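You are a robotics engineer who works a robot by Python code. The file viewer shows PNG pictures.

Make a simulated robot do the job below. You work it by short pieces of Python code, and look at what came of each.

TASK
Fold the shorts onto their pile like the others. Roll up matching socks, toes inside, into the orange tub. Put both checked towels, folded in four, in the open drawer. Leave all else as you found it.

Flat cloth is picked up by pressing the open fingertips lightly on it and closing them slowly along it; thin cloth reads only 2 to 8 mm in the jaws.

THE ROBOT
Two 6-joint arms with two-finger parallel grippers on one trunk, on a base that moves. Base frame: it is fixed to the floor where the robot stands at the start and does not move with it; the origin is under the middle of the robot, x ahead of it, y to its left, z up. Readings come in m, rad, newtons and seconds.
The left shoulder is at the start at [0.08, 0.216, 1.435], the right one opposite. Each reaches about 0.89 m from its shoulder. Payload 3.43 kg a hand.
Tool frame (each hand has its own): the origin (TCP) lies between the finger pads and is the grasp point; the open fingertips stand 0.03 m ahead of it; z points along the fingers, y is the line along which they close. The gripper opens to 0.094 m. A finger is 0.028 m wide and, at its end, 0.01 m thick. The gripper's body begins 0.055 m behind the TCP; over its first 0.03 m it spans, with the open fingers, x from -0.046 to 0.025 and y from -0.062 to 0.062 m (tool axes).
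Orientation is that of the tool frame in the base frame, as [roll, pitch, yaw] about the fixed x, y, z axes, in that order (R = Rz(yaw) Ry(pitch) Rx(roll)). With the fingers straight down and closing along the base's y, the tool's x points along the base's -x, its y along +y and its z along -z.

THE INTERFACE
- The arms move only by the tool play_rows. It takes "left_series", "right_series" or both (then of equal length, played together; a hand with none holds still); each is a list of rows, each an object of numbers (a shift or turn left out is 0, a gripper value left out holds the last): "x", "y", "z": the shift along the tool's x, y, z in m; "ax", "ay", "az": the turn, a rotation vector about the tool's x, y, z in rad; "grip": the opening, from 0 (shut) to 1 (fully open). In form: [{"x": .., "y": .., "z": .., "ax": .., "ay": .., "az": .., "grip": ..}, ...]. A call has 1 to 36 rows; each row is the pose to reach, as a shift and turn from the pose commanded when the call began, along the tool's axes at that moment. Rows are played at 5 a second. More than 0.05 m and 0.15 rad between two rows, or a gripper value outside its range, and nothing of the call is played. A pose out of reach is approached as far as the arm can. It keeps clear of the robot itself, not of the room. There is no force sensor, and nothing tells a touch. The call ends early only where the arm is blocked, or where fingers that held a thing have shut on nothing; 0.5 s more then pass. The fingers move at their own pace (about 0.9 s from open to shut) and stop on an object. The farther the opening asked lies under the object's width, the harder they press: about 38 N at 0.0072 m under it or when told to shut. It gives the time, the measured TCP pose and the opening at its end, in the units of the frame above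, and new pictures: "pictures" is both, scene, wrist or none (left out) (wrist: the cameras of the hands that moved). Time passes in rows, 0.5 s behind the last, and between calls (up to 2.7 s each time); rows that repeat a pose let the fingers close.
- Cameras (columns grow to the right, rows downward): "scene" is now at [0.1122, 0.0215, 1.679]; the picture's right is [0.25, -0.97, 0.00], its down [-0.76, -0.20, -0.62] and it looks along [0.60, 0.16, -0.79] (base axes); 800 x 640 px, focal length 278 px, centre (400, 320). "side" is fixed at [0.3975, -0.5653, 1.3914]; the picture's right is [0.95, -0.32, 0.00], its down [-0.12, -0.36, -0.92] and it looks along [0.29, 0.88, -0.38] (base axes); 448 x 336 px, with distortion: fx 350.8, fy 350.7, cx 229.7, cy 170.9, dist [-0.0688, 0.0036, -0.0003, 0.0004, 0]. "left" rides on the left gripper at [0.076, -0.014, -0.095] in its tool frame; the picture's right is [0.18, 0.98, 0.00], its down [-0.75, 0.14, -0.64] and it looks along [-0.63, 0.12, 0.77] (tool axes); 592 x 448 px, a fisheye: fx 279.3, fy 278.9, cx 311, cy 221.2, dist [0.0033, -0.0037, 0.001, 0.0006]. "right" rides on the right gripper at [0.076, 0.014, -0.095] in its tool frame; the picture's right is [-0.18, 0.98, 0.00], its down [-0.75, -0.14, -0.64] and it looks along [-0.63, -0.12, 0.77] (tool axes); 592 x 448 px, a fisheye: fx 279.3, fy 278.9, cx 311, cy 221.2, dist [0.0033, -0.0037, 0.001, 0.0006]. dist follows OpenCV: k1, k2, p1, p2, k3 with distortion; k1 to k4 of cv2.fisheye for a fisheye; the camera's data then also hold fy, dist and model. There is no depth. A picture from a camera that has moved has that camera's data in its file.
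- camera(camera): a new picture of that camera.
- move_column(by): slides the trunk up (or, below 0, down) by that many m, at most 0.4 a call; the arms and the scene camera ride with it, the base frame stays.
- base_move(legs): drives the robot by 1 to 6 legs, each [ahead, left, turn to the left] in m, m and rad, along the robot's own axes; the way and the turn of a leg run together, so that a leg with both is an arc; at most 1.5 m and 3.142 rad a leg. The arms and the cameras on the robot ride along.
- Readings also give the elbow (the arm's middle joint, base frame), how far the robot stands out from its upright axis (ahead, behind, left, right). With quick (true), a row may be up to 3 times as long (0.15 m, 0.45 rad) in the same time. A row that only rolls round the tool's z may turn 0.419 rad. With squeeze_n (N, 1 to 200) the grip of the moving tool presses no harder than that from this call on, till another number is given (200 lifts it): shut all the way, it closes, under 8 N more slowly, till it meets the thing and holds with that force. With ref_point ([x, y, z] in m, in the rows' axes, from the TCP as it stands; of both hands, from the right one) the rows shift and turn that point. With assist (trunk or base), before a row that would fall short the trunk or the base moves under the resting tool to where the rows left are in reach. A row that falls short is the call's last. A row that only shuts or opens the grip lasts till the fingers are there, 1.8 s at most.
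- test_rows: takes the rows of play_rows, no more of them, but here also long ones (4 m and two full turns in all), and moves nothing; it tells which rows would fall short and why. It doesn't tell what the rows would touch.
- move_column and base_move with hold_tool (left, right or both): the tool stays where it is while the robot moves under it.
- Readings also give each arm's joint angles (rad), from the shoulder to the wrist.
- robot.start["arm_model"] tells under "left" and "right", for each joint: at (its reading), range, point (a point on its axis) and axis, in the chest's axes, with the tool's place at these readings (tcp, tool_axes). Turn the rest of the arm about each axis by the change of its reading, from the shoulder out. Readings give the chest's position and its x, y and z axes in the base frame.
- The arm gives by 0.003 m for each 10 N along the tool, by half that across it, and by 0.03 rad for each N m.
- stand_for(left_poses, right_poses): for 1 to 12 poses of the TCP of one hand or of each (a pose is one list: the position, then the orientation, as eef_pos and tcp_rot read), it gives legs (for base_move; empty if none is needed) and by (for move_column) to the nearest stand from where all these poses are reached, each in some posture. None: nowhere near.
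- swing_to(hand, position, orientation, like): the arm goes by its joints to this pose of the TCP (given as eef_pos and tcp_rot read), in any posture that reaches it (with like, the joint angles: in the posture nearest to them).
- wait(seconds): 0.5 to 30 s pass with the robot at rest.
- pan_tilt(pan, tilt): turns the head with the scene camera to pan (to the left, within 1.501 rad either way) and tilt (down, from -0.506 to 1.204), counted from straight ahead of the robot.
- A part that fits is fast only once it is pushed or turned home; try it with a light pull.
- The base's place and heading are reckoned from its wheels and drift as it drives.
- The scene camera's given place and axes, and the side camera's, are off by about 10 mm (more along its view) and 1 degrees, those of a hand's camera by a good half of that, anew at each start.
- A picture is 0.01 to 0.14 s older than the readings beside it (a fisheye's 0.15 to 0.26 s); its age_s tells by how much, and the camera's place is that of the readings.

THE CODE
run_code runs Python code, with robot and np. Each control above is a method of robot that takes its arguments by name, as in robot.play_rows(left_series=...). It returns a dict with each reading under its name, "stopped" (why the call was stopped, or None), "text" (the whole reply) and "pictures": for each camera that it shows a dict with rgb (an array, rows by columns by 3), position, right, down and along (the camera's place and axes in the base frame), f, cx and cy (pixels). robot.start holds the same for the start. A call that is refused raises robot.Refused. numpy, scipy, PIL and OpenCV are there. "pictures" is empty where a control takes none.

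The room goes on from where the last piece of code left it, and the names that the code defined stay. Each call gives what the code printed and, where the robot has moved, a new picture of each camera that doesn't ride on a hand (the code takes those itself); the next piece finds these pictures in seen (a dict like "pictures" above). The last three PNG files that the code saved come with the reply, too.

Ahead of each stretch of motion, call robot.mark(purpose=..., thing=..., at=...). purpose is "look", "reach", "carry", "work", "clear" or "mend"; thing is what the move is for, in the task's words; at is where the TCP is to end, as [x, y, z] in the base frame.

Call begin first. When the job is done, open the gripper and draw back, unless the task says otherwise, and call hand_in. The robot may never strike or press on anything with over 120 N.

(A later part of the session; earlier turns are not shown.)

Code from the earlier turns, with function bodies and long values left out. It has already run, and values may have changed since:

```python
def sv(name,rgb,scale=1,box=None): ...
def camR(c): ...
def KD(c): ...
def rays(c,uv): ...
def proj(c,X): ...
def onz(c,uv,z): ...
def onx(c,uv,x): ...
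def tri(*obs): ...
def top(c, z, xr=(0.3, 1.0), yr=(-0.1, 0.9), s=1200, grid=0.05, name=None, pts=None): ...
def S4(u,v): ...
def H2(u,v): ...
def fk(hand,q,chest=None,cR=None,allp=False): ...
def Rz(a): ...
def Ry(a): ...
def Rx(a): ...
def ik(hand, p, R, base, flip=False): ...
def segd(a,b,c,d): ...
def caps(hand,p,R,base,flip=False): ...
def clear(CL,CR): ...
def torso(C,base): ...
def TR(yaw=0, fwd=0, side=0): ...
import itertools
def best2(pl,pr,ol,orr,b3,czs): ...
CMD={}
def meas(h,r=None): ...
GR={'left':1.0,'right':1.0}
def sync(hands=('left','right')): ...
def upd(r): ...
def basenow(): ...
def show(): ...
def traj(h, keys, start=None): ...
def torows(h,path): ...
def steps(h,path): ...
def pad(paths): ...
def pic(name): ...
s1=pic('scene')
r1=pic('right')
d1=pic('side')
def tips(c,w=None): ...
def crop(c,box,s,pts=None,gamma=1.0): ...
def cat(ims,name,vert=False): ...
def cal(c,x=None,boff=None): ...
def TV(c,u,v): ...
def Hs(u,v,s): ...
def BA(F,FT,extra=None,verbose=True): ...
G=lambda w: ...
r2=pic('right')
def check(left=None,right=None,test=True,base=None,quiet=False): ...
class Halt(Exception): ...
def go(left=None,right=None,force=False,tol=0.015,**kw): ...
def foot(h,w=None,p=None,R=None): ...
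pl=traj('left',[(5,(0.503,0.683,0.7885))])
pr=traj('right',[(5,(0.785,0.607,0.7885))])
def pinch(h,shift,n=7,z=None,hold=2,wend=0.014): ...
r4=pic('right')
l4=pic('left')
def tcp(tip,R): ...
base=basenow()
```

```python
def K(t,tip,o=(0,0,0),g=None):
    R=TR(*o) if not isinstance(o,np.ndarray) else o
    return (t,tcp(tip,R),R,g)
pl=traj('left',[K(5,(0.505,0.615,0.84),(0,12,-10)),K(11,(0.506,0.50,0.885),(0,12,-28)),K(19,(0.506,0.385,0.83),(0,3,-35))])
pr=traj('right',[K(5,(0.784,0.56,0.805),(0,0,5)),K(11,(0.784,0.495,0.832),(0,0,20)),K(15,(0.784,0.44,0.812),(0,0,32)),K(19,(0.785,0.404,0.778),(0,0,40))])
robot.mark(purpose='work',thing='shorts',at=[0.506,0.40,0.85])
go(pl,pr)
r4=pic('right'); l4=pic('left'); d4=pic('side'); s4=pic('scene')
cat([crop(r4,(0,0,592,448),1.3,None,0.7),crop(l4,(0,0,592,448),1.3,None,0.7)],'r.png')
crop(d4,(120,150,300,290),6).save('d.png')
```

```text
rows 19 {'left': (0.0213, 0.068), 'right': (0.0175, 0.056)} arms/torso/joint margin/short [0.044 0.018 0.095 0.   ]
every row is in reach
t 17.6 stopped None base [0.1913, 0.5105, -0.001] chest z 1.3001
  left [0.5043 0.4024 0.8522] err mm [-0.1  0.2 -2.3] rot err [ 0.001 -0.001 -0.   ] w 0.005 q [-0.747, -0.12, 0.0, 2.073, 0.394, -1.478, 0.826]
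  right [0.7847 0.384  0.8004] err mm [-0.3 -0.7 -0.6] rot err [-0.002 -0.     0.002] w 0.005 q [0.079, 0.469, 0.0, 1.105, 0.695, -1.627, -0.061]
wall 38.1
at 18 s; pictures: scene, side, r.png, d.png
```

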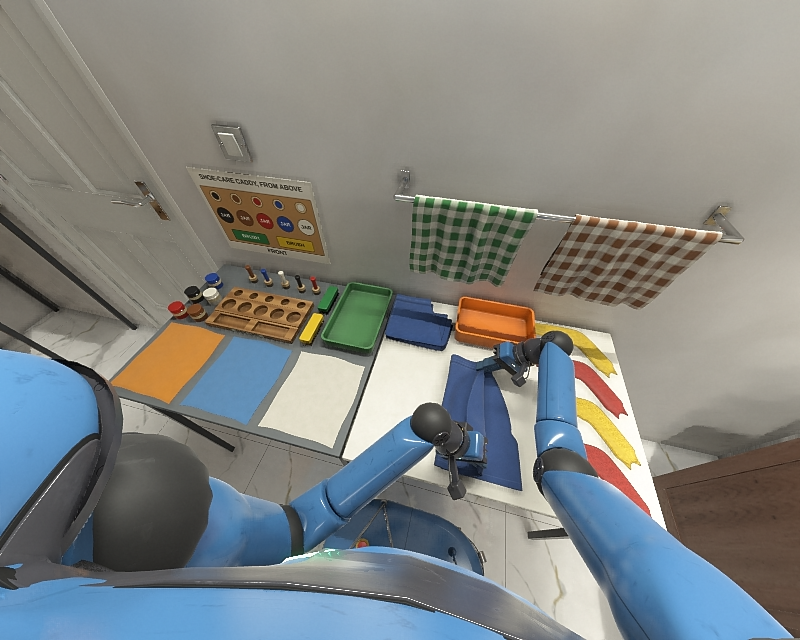

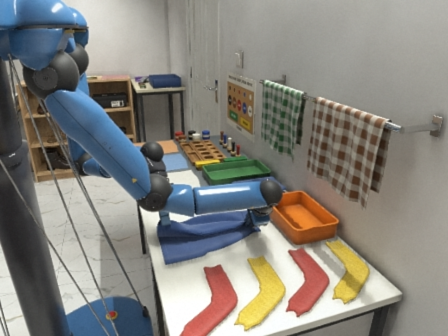

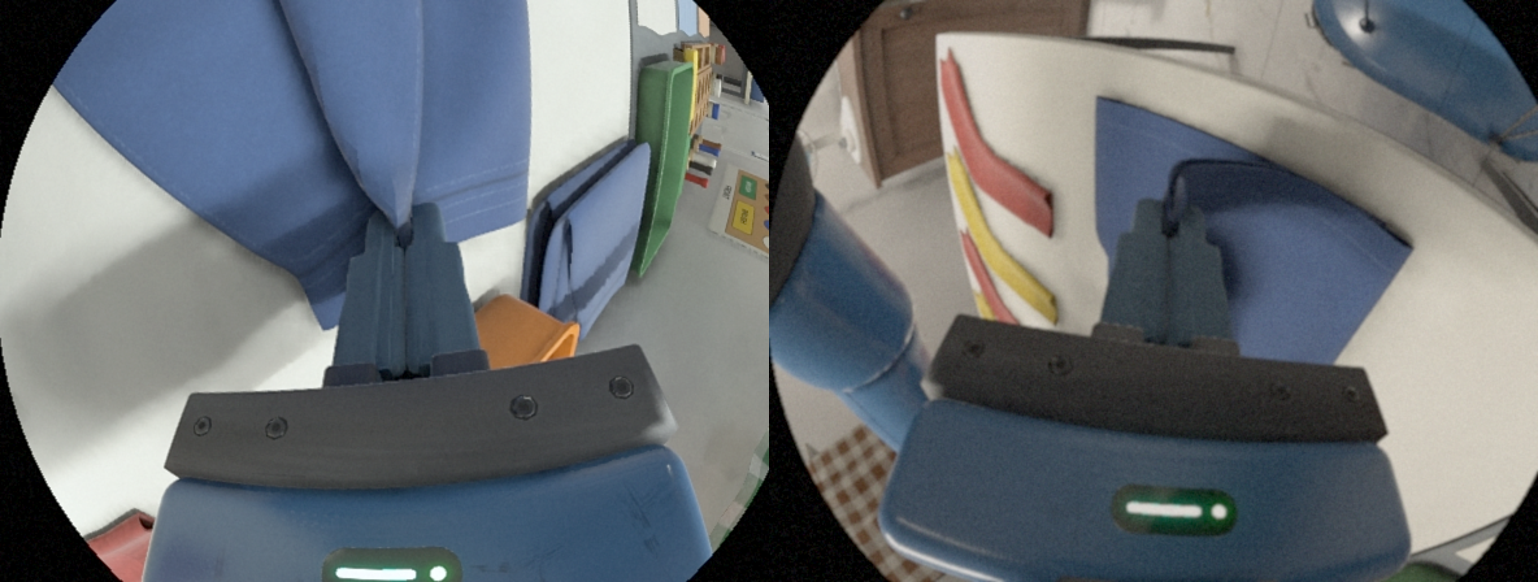

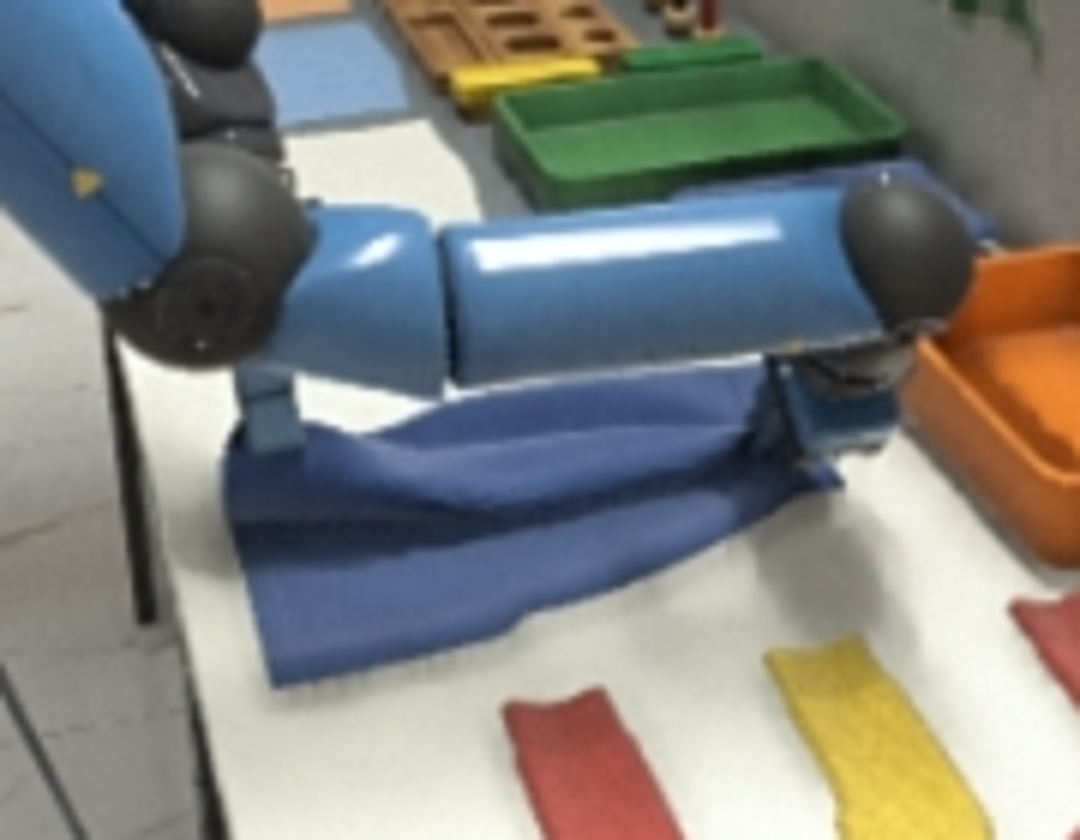

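```python
ZT=0.7595
top(cal(s4),ZT+.008,(0.42,0.9),(0.2,0.65),s=2000,name='t1.png');top(cal(r4),ZT+.008,(0.6,0.9),(0.25,0.6),s=3000,name='t2.png');top(cal(l4),ZT+.005,(0.42,0.7),(0.2,0.6),s=3000,name='t3.png');
```

```text
at 18 s; pictures: t1.png, t2.png, t3.png
```

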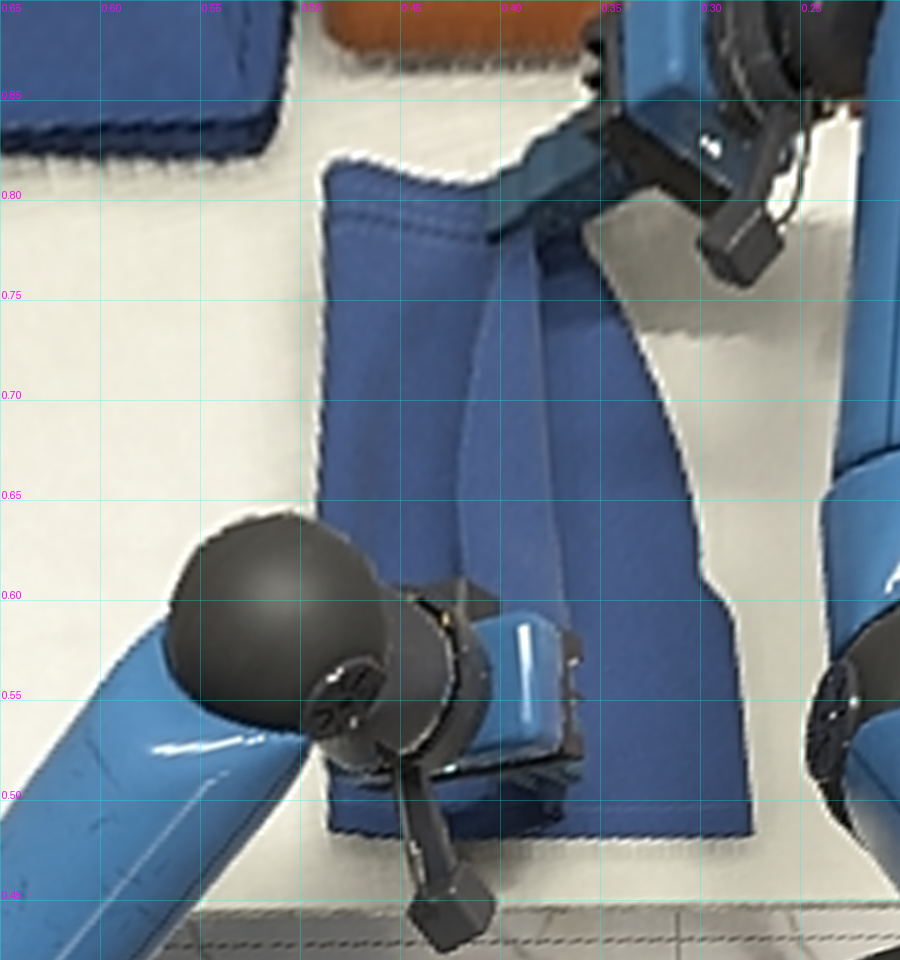

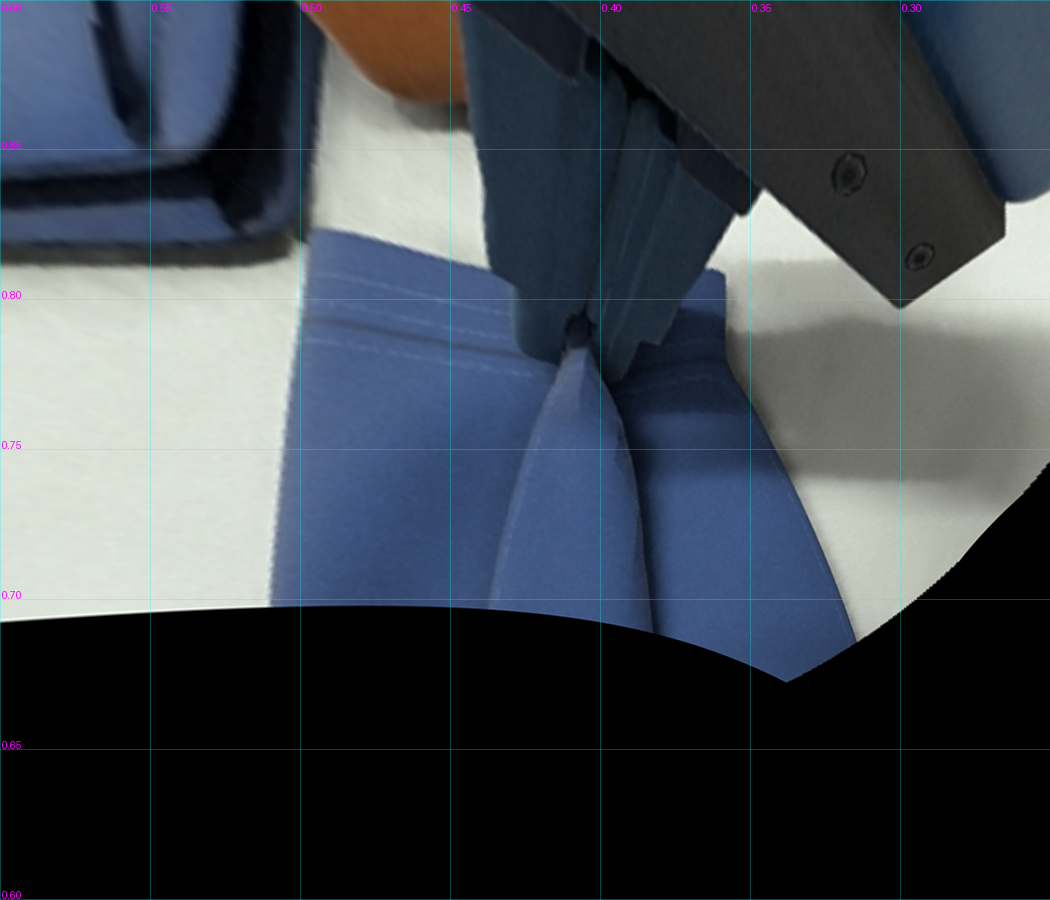

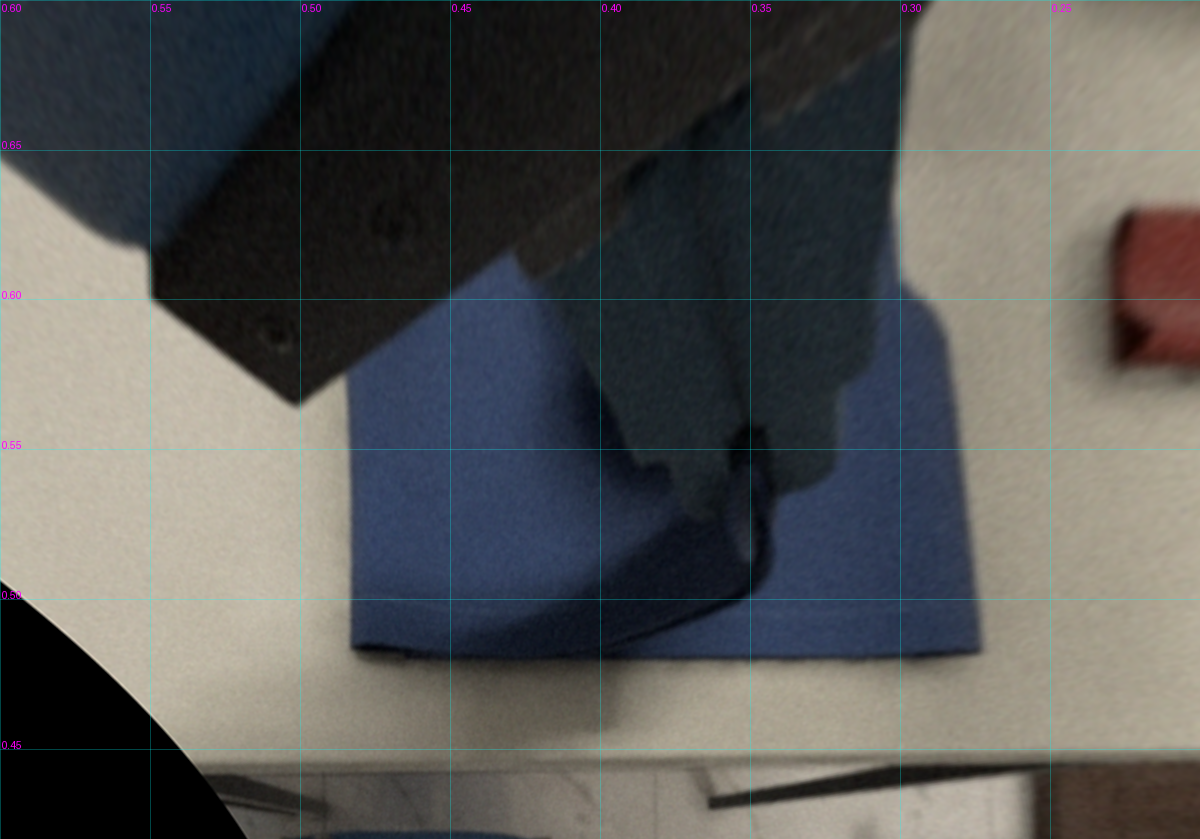

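```python
def KF(t,tip,o,w,side):
    # key by the inner edge of one fingertip (side +1: the tool's +y finger), at opening w
    R=TR(*o) if not isinstance(o,np.ndarray) else o
    return (t,np.array(tip,float)-0.03*R[:,2]-side*w/2*R[:,1],R,G(w))
pr=traj('right',[K(4,(0.787,0.402,0.775),(0,0,15),0),KF(8,(0.787,0.404,0.776),(0,0,10),0.04,1),KF(15,(0.787,0.345,0.777),(0,0,10),0.04,1),K(24,(0.72,0.17,0.87),(0,10,15),G(0.05))])
robot.mark(purpose='clear',thing='shorts',at=[0.72,0.17,0.9])
go(None,pr)
r4=pic('right'); l4=pic('left'); d4=pic('side'); s4=pic('scene')
cat([crop(r4,(0,0,592,448),1.3,None,0.7),crop(l4,(0,0,592,448),1.3,None,0.7)],'r.png')
top(cal(s4),ZT+.008,(0.42,0.9),(0.2,0.65),s=2000,name='t1.png');
```

```text
rows 24 {'right': (0.0284, 0.135)} arms/torso/joint margin/short [0.012 0.151 0.002 0.   ]
every row is in reach
t 22.8 stopped None base [0.1913, 0.5105, -0.001] chest z 1.3001
  left [0.5041 0.4026 0.8524] err mm [-0.3  0.4 -2.1] rot err [ 0.001 -0.002  0.002] w 0.005 q [-0.747, -0.12, 0.0, 2.073, 0.394, -1.478, 0.826]
  right [0.7145 0.1617 0.8982] err mm [-0.3 -0.7 -0.3] rot err [ 0.001 -0.003  0.002] w 0.05 q [0.424, 0.33, 0.0, 1.756, 0.344, -2.005, -0.246]
wall 38.8
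at 23 s; pictures: scene, side, r.png, t1.png
```

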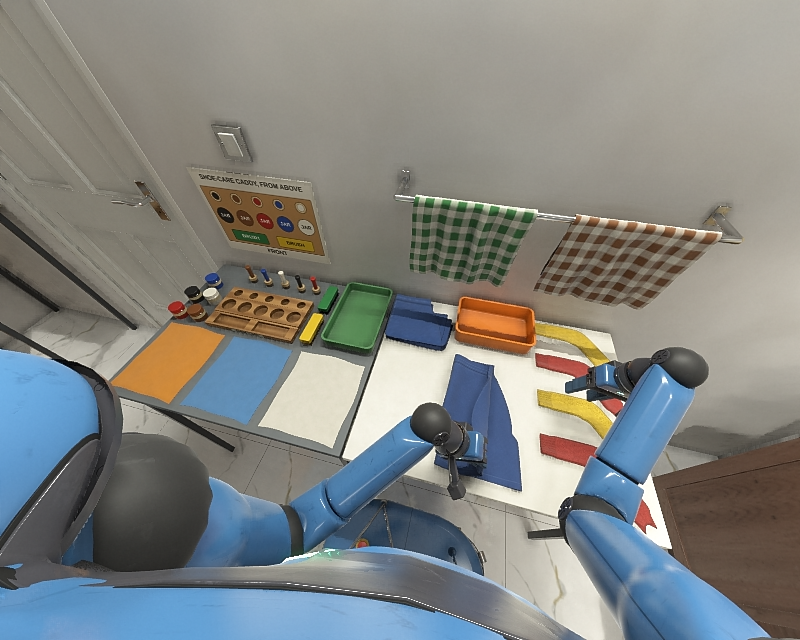

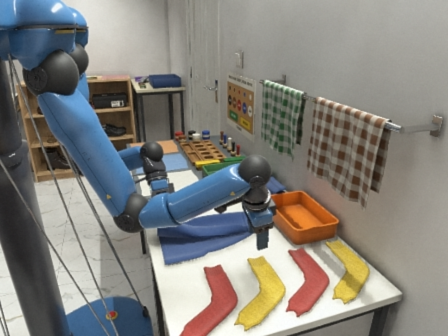

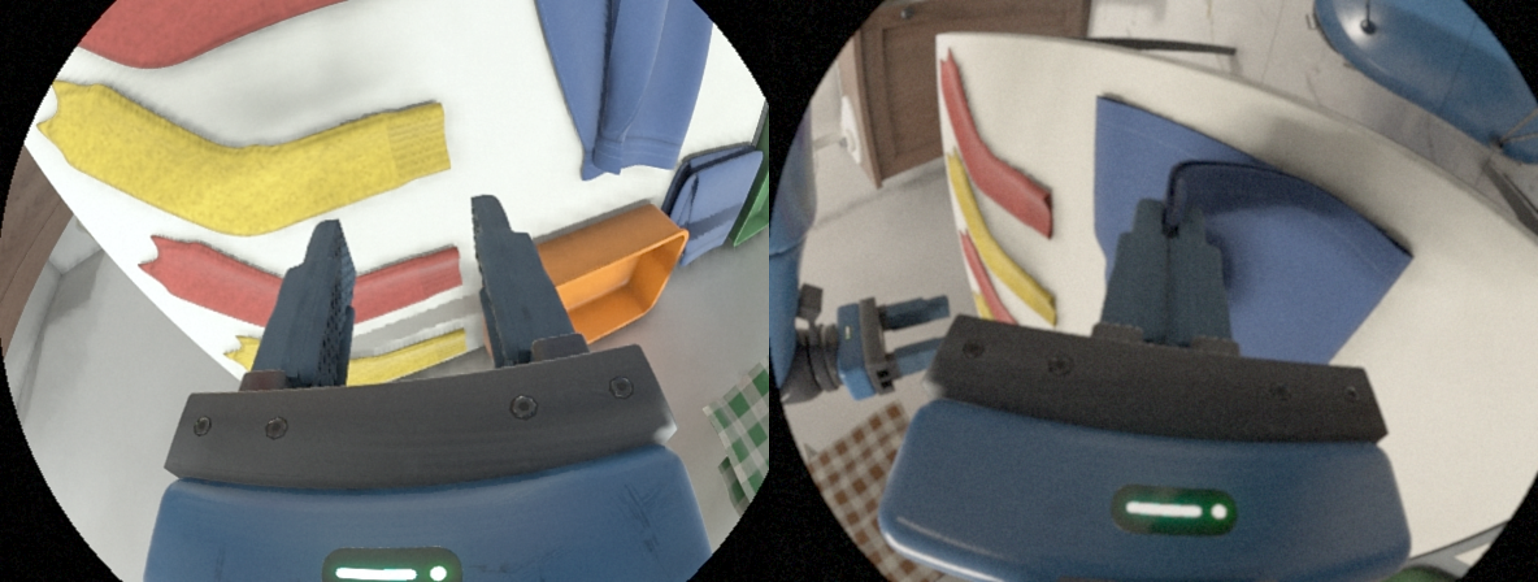

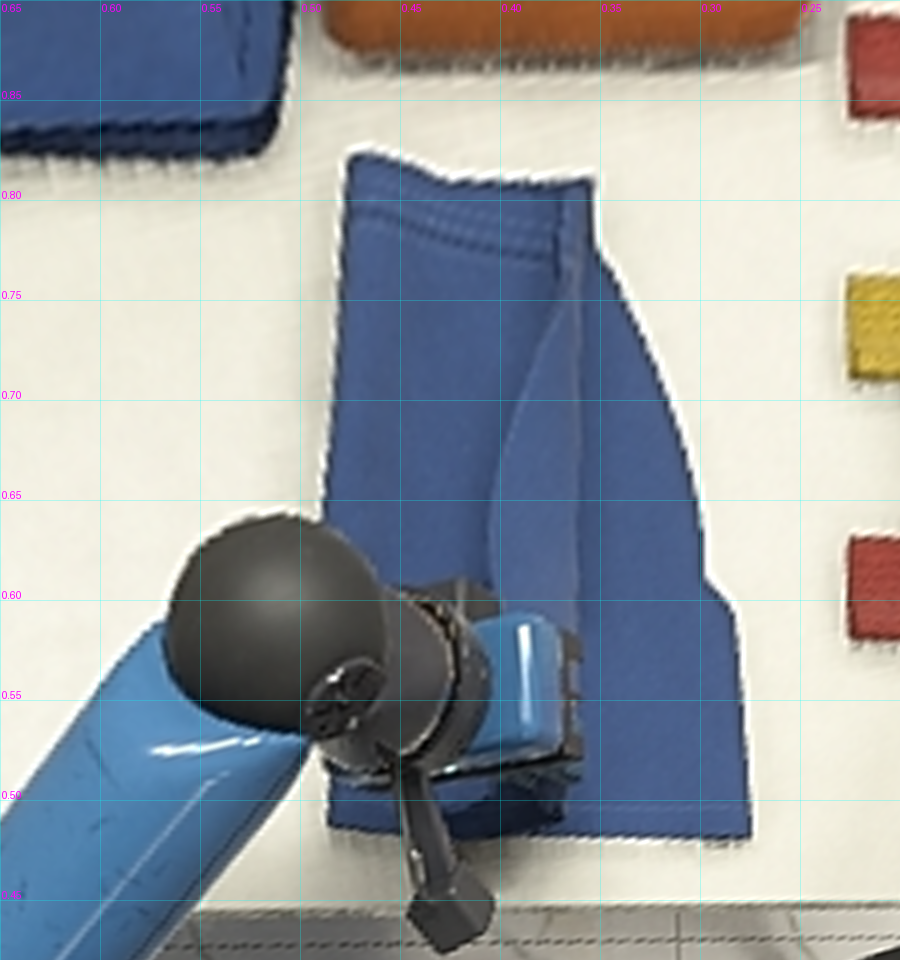

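```python
pl=traj('left',[K(5,(0.508,0.345,0.805),(0,0,-16),0),K(10,(0.510,0.330,0.772),(0,0,0),0),KF(15,(0.510,0.333,0.772),(0,0,0),0.07,1),KF(17,(0.510,0.333,0.772),(0,0,0),0.07,1)])
robot.mark(purpose='work',thing='shorts',at=[0.51,0.30,0.80])
go(pl)
r4=pic('right'); l4=pic('left'); d4=pic('side'); s4=pic('scene')
cat([crop(r4,(0,0,592,448),1.3,None,0.7),crop(l4,(0,0,592,448),1.3,None,0.7)],'r.png')
top(cal(s4),ZT+.008,(0.42,0.9),(0.2,0.65),s=2000,name='t1.png');crop(d4,(120,150,300,290),6).save('d.png')
```

```text
rows 17 {'left': (0.0127, 0.079)} arms/torso/joint margin/short [-0.008 -0.003  0.192  0.   ]
left hand would fall short: row 8, 9, 10, 11, 12, 13, 14, 15, 16, 17 (row 8: the arm would meet the robot's body; short by 0.005 m and 0.035 rad; no clear posture reaches the last pose from here; it does with the base -0.1 m ahead and 0.0 to the left; it does with the tool turned by [-0.192, 0.192, 0.0] rad about the base axes; with assist the robot looks for a place from which the rows are in reach)
Traceback (most recent call last):
  File "code21", line 4, in <module>
    go(pl)
    ~~^^^^
  File "code14", line 24, in go
    if not force and not check(left,right): raise Halt('check failed')
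                                            ^^^^^^^^^^^^^^^^^^^^^^^^^^
Halt: check failed
at 23 s; pictures: scene, side
```

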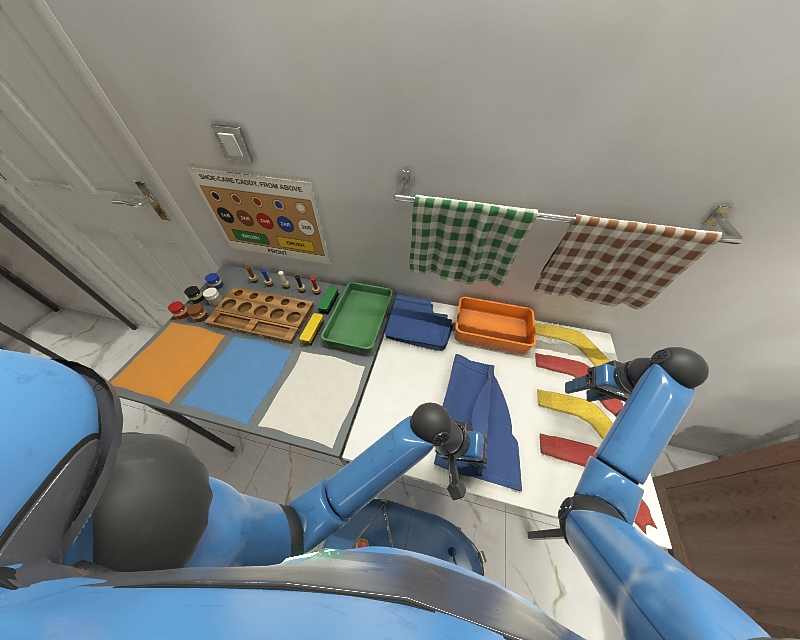

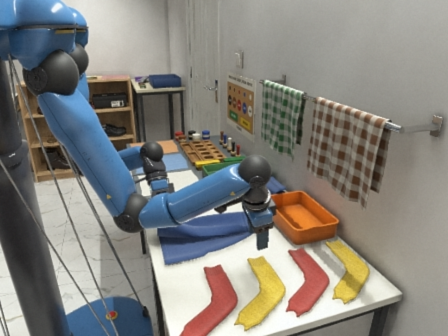

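```python
for o in[(0,-10,-10),(0,-15,-5),(0,-20,0),(0,-25,0),(0,-20,-10)]:
    pl=traj('left',[K(5,(0.508,0.345,0.805),(0,o[1]/2,-22),0),K(10,(0.510,0.330,0.775),o,0),KF(15,(0.510,0.333,0.775),o,0.05,1),KF(19,(0.510,0.285,0.777),o,0.05,1)])
    print(o); check(pl)
```

```text
(0, -10, -10)
rows 19 {'left': (0.0147, 0.062)} arms/torso/joint margin/short [-0.009  0.009  0.226  0.   ]
left hand would fall short: row 18, 19 (row 18: the arm would meet the other arm; short by 0.009 m and 0.0 rad; the last pose is in reach with the trunk moved by 0.05 m; with assist the robot looks for a place from which the rows are in reach)
(0, -15, -5)
rows 19 {'left': (0.0147, 0.085)} arms/torso/joint margin/short [-0.009  0.012  0.147  0.   ]
left hand would fall short: row 18, 19 (row 18: the arm would meet the other arm; short by 0.017 m and 0.0 rad; the last pose is in reach with the trunk moved by 0.05 m; with assist the robot looks for a place from which the rows are in reach)
(0, -20, 0)
rows 19 {'left': (0.0147, 0.11)} arms/torso/joint margin/short [-0.005  0.014  0.086  0.   ]
left hand would fall short: row 17, 18, 19 (row 17: the arm would meet the other arm; short by 0.01 m and 0.0 rad; the last pose is in reach with the trunk moved by 0.05 m; with assist the robot looks for a place from which the rows are in reach)
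(0, -25, 0)
rows 19 {'left': (0.0147, 0.115)} arms/torso/joint margin/short [0.003 0.015 0.073 0.   ]
left hand would fall short: row 19 (row 19: the arm would meet the other arm; short by 0.007 m and 0.0 rad; the last pose is in reach with the trunk moved by 0.05 m; with assist the robot looks for a place from which the rows are in reach)
(0, -20, -10)
rows 19 {'left': (0.0147, 0.075)} arms/torso/joint margin/short [0.007 0.013 0.165 0.   ]
left hand would fall short: row 19 (row 19: the arm would meet the other arm; short by 0.003 m and 0.0 rad; the last pose is in reach with the trunk moved by 0.05 m; with assist the robot looks for a place from which the rows are in reach)
at 23 s; pictures: scene, side
```

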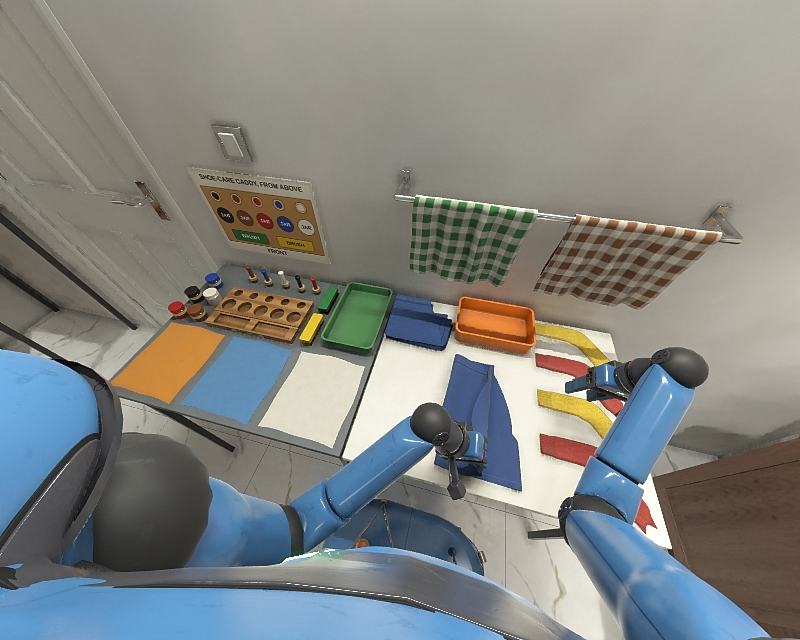

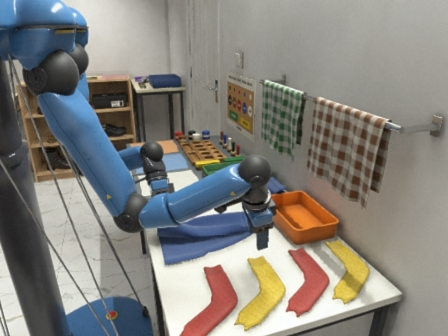

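```python
o=(0,-12,-10)
pl=traj('left',[K(5,(0.508,0.345,0.805),(0,-6,-22),0),K(10,(0.510,0.330,0.776),o,0),KF(15,(0.510,0.333,0.776),o,0.06,1),KF(16,(0.510,0.333,0.776),o,0.06,1)])
go(pl)
r4=pic('right'); l4=pic('left'); d4=pic('side'); s4=pic('scene')
cat([crop(r4,(0,0,592,448),1.3,None,0.7),crop(l4,(0,0,592,448),1.3,None,0.7)],'r.png')
top(cal(s4),ZT+.008,(0.42,0.9),(0.2,0.65),s=2000,name='t1.png');crop(d4,(120,150,300,290),6).save('d.png')
```

```text
rows 16 {'left': (0.0123, 0.065)} arms/torso/joint margin/short [0.027 0.01  0.21  0.   ]
every row is in reach
t 26.1 stopped None base [0.1913, 0.5105, -0.001] chest z 1.3001
  left [0.5161 0.3088 0.808 ] err mm [-0.1  0.2 -2.1] rot err [ 0.005 -0.004 -0.001] w 0.06 q [-0.929, 0.353, 0.0, 1.44, 0.271, -1.773, 0.969]
  right [0.715  0.1619 0.8979] err mm [ 0.2 -0.5 -0.6] rot err [-0.    -0.     0.002] w 0.05 q [0.422, 0.332, 0.0, 1.754, 0.342, -2.005, -0.246]
wall 25.4
at 26 s; pictures: scene, side, r.png, t1.png, d.png
```

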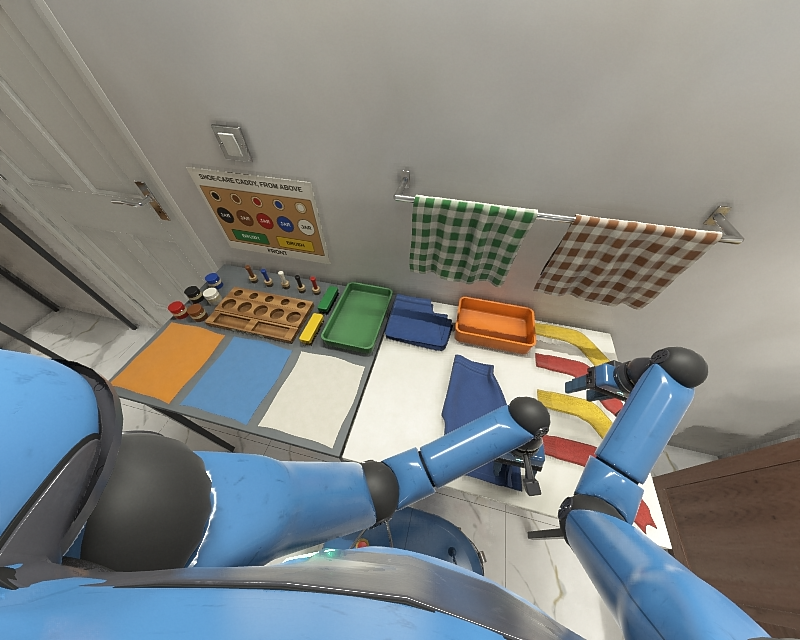

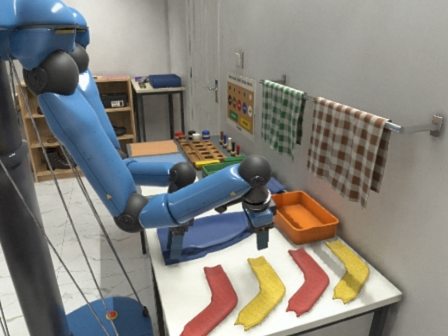

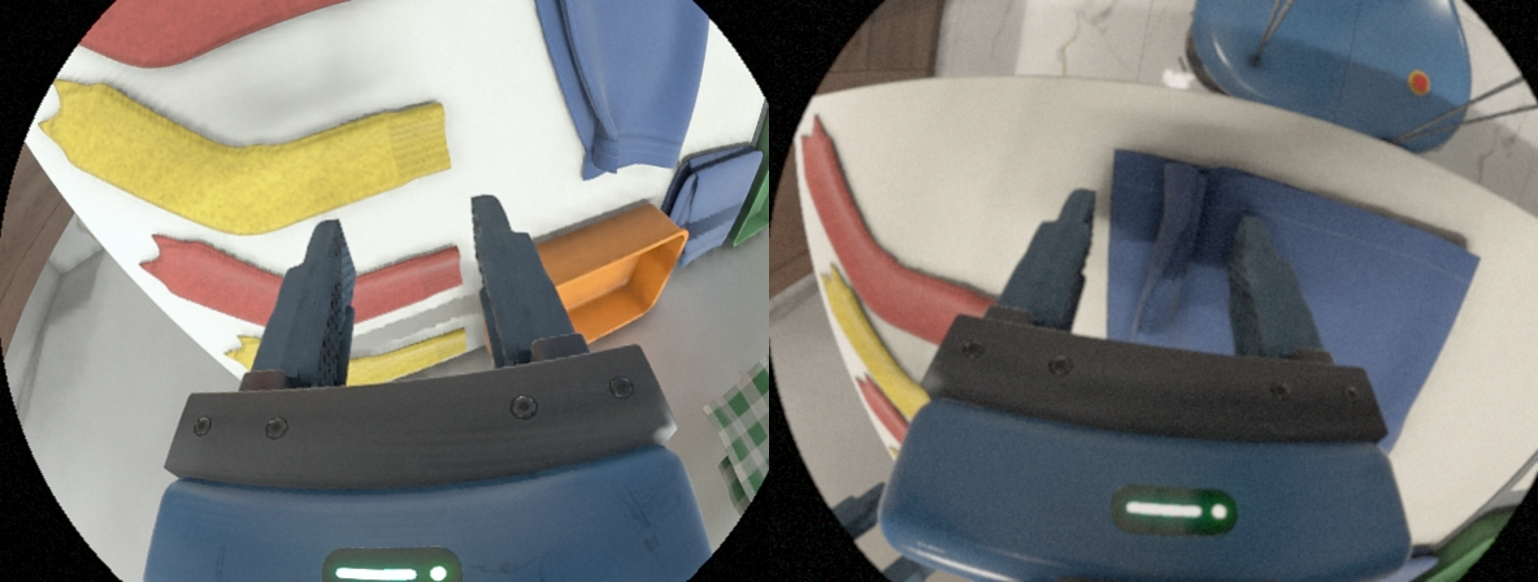

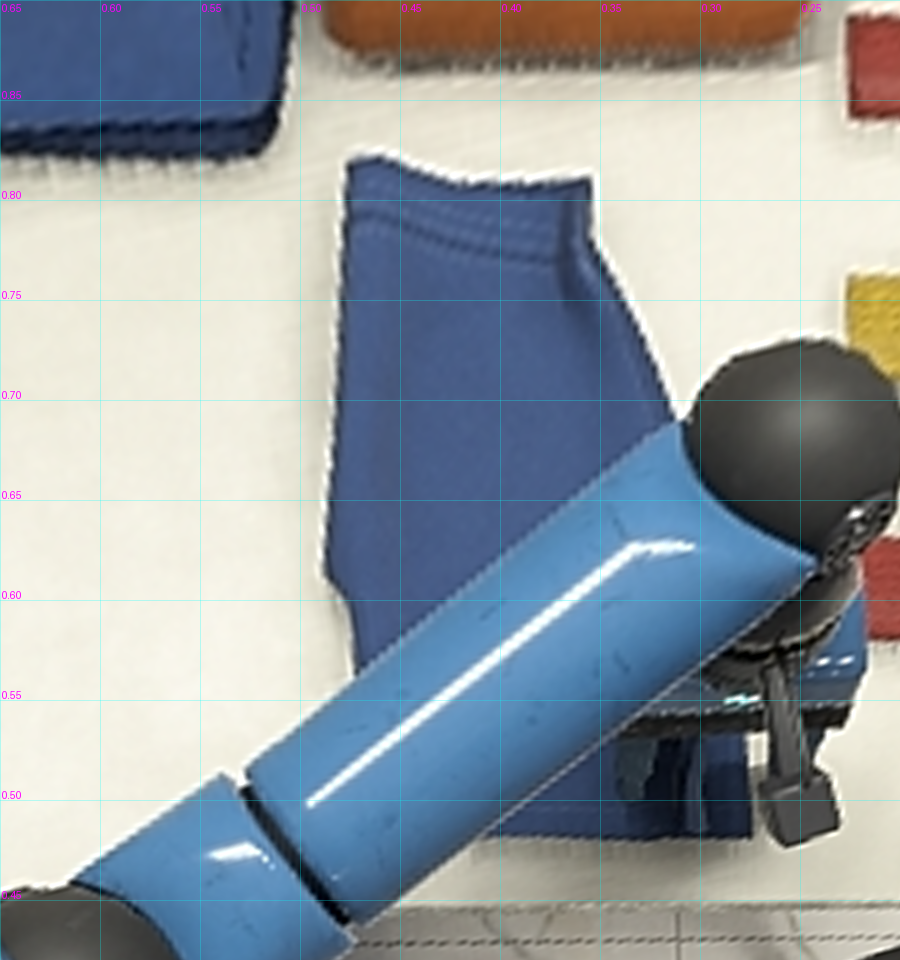

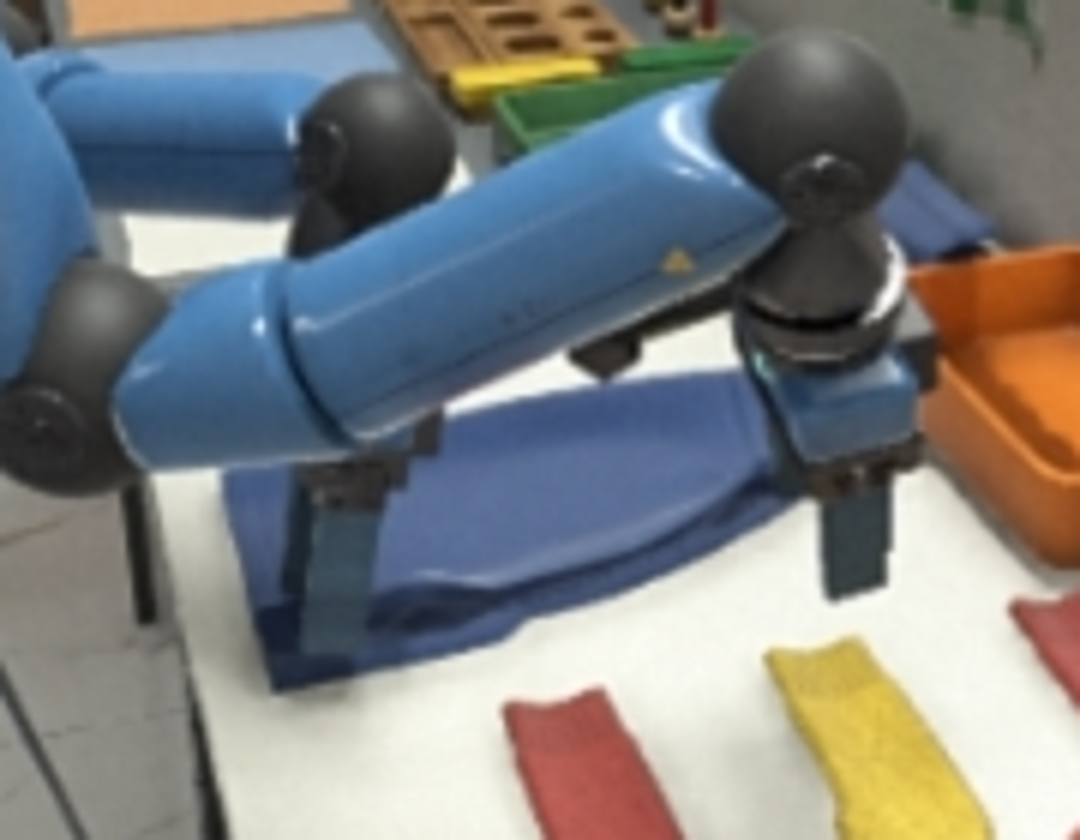

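```python
o=(0,-14,-14)
pl=traj('left',[KF(2,(0.505,0.328,0.772),o,0.055,1),KF(7,(0.505,0.292,0.771),o,0.035,1),KF(10,(0.51,0.29,0.80),(0,-12,-20),0.035,1),K(19,(0.62,0.47,0.82),(0,0,0),G(0.06))])
robot.mark(purpose='work',thing='shorts',at=[0.62,0.47,0.85])
go(pl)
r4=pic('right'); l4=pic('left'); d4=pic('side'); s4=pic('scene')
cat([crop(r4,(0,0,592,448),1.3,None,0.7),crop(l4,(0,0,592,448),1.3,None,0.7)],'r.png')
top(cal(s4),ZT+.008,(0.42,0.9),(0.2,0.65),s=2000,name='t1.png');crop(d4,(120,150,300,290),6).save('d.png')
```

```text
rows 19 {'left': (0.032, 0.059)} arms/torso/joint margin/short [0.015 0.017 0.016 0.   ]
every row is in reach
t 30.3 stopped None base [0.1913, 0.5105, -0.001] chest z 1.3001
  left [0.6193 0.4709 0.848 ] err mm [-0.7  0.9 -2. ] rot err [ 0.002 -0.003 -0.   ] w 0.06 q [-0.634, 0.248, 0.0, 1.742, -0.003, -1.988, 0.632]
  right [0.715  0.1622 0.898 ] err mm [ 0.2 -0.2 -0.5] rot err [-0.    -0.     0.002] w 0.05 q [0.424, 0.33, 0.0, 1.754, 0.342, -2.005, -0.246]
wall 17.0
at 30 s; pictures: scene, side, r.png, t1.png, d.png
```

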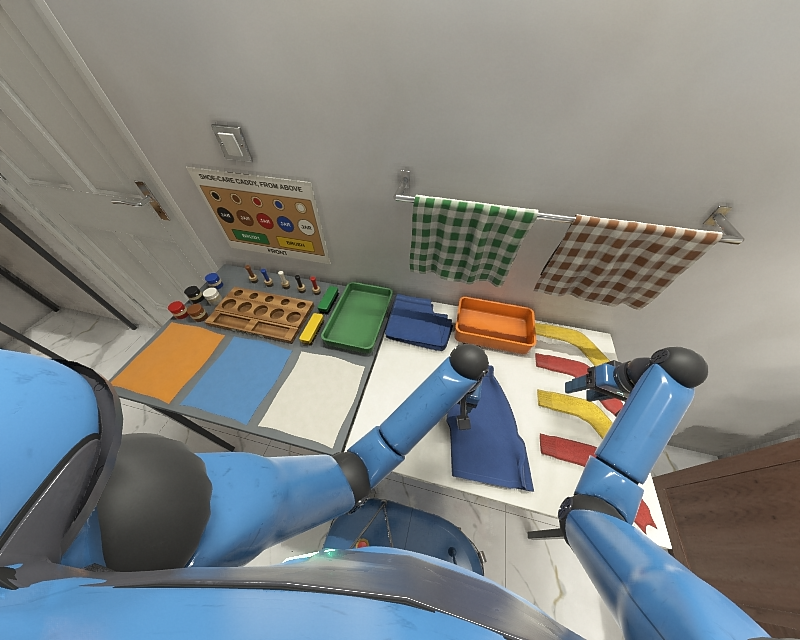

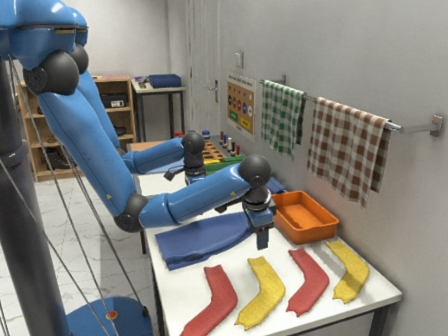

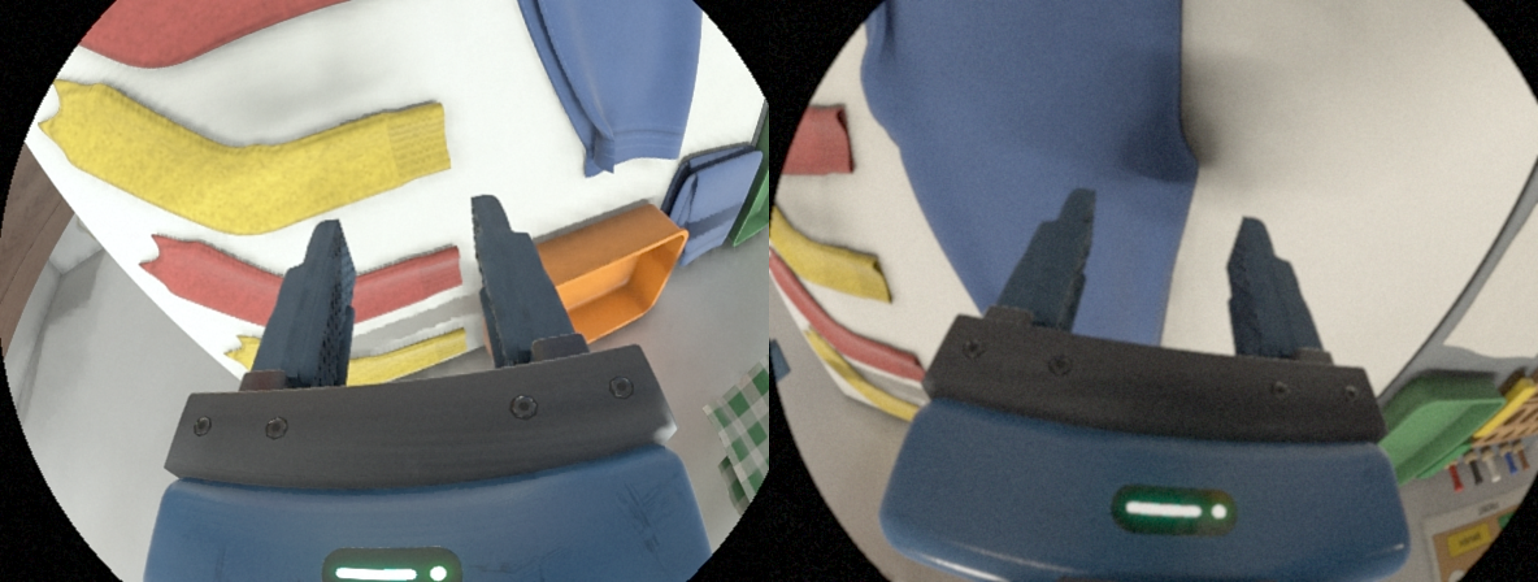

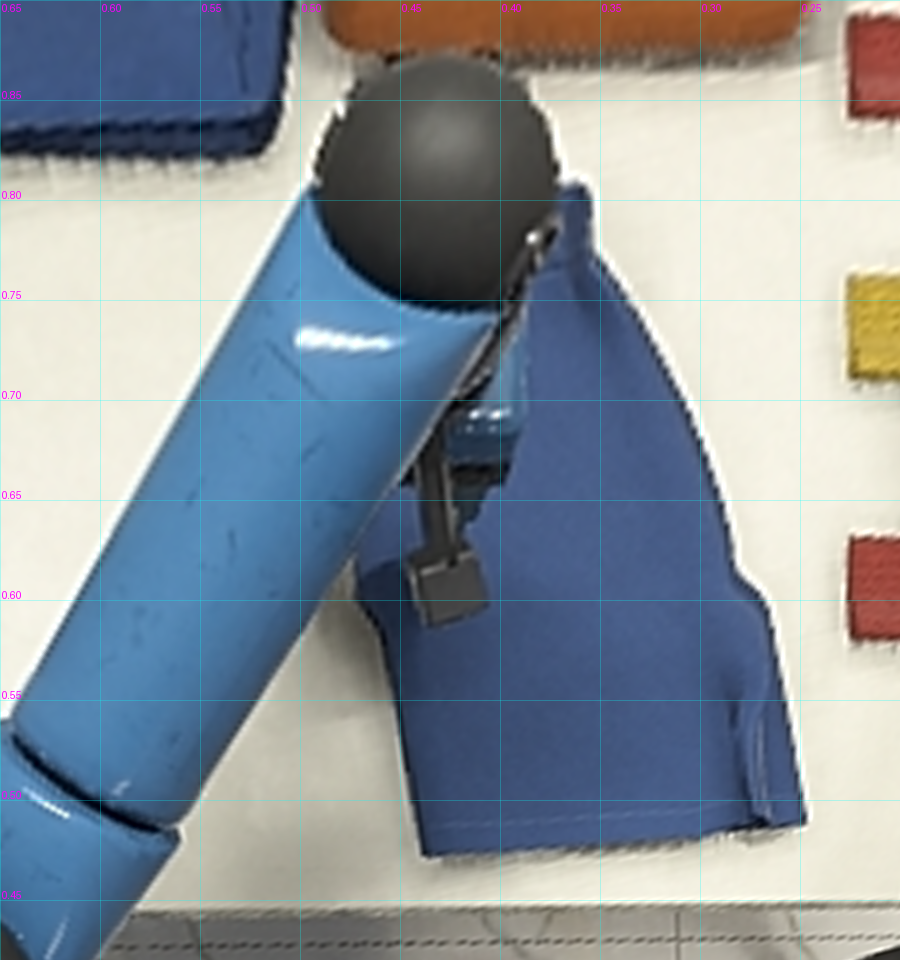

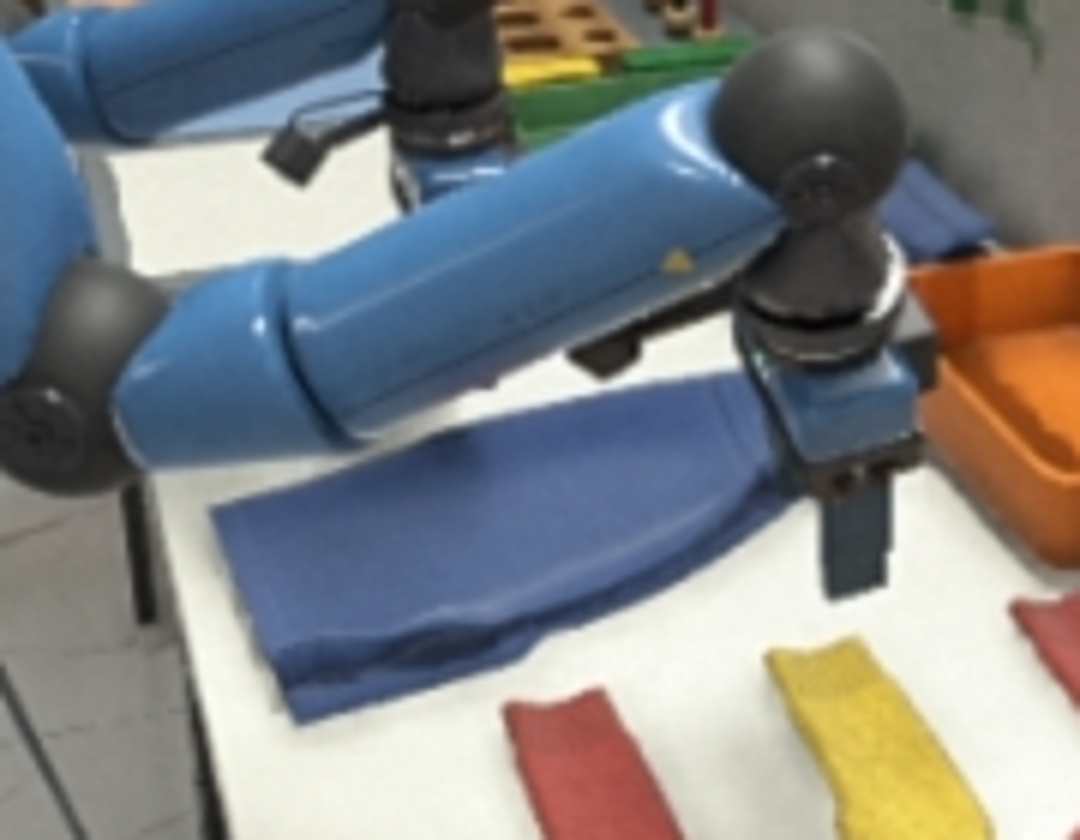

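```python
c1,c2,cs=cal(r1),cal(r2),cal(s4)
print('hem upper',tri((c1,(360+268/7-.5,120+948/7-.5)),(c2,Hs(897,633,2.4))))
print('hem lower',tri((c1,(360+170/7-.5,120+893/7-.5)),(c2,Hs(860,614,2.4))))
print('waist right',tri((cal(s1),(340+448/5-.5,170+691/5-.5)),(cal(d1),(215+71-.5,160+27.3-.5))))
print('waist left',tri((cal(s1),(340+287/5-.5,170+667/5-.5)),(cal(d1),(215+58.2-.5,160+16.7-.5))))
print('near left',tri((cal(s1),(340+232/5-.5,170+868/5-.5)),(cal(d1),(215+16.7-.5,160+23.5-.5)),(c1,Hs(1326,345,2.4)),(c2,Hs(1286,356,2.4))))
top(cs,0.79,(0.75,1.1),(0.2,0.8),s=2000,name='t1.png');top(c2,0.79,(0.75,1.1),(0.2,0.8),s=2000,name='t2.png'); top(cal(l4),ZT+.008,(0.5,0.8),(0.2,0.6),s=2500,name='t3.png');
```

```text
hem upper (array([0.9806, 0.5278, 0.7689]), [0.0003, 0.0003])
hem lower (array([0.9624, 0.5092, 0.7681]), [0.0002, 0.0002])
waist right (array([1.0243, 0.5971, 0.787 ]), [0.0011, 0.0011])
waist left (array([1.025 , 0.7242, 0.7804]), [0.0031, 0.0031])
near left (array([0.8296, 0.7125, 0.7819]), [0.0019, 0.0017, 0.0009, 0.0007])
at 30 s; pictures: t1.png, t2.png, t3.png
```

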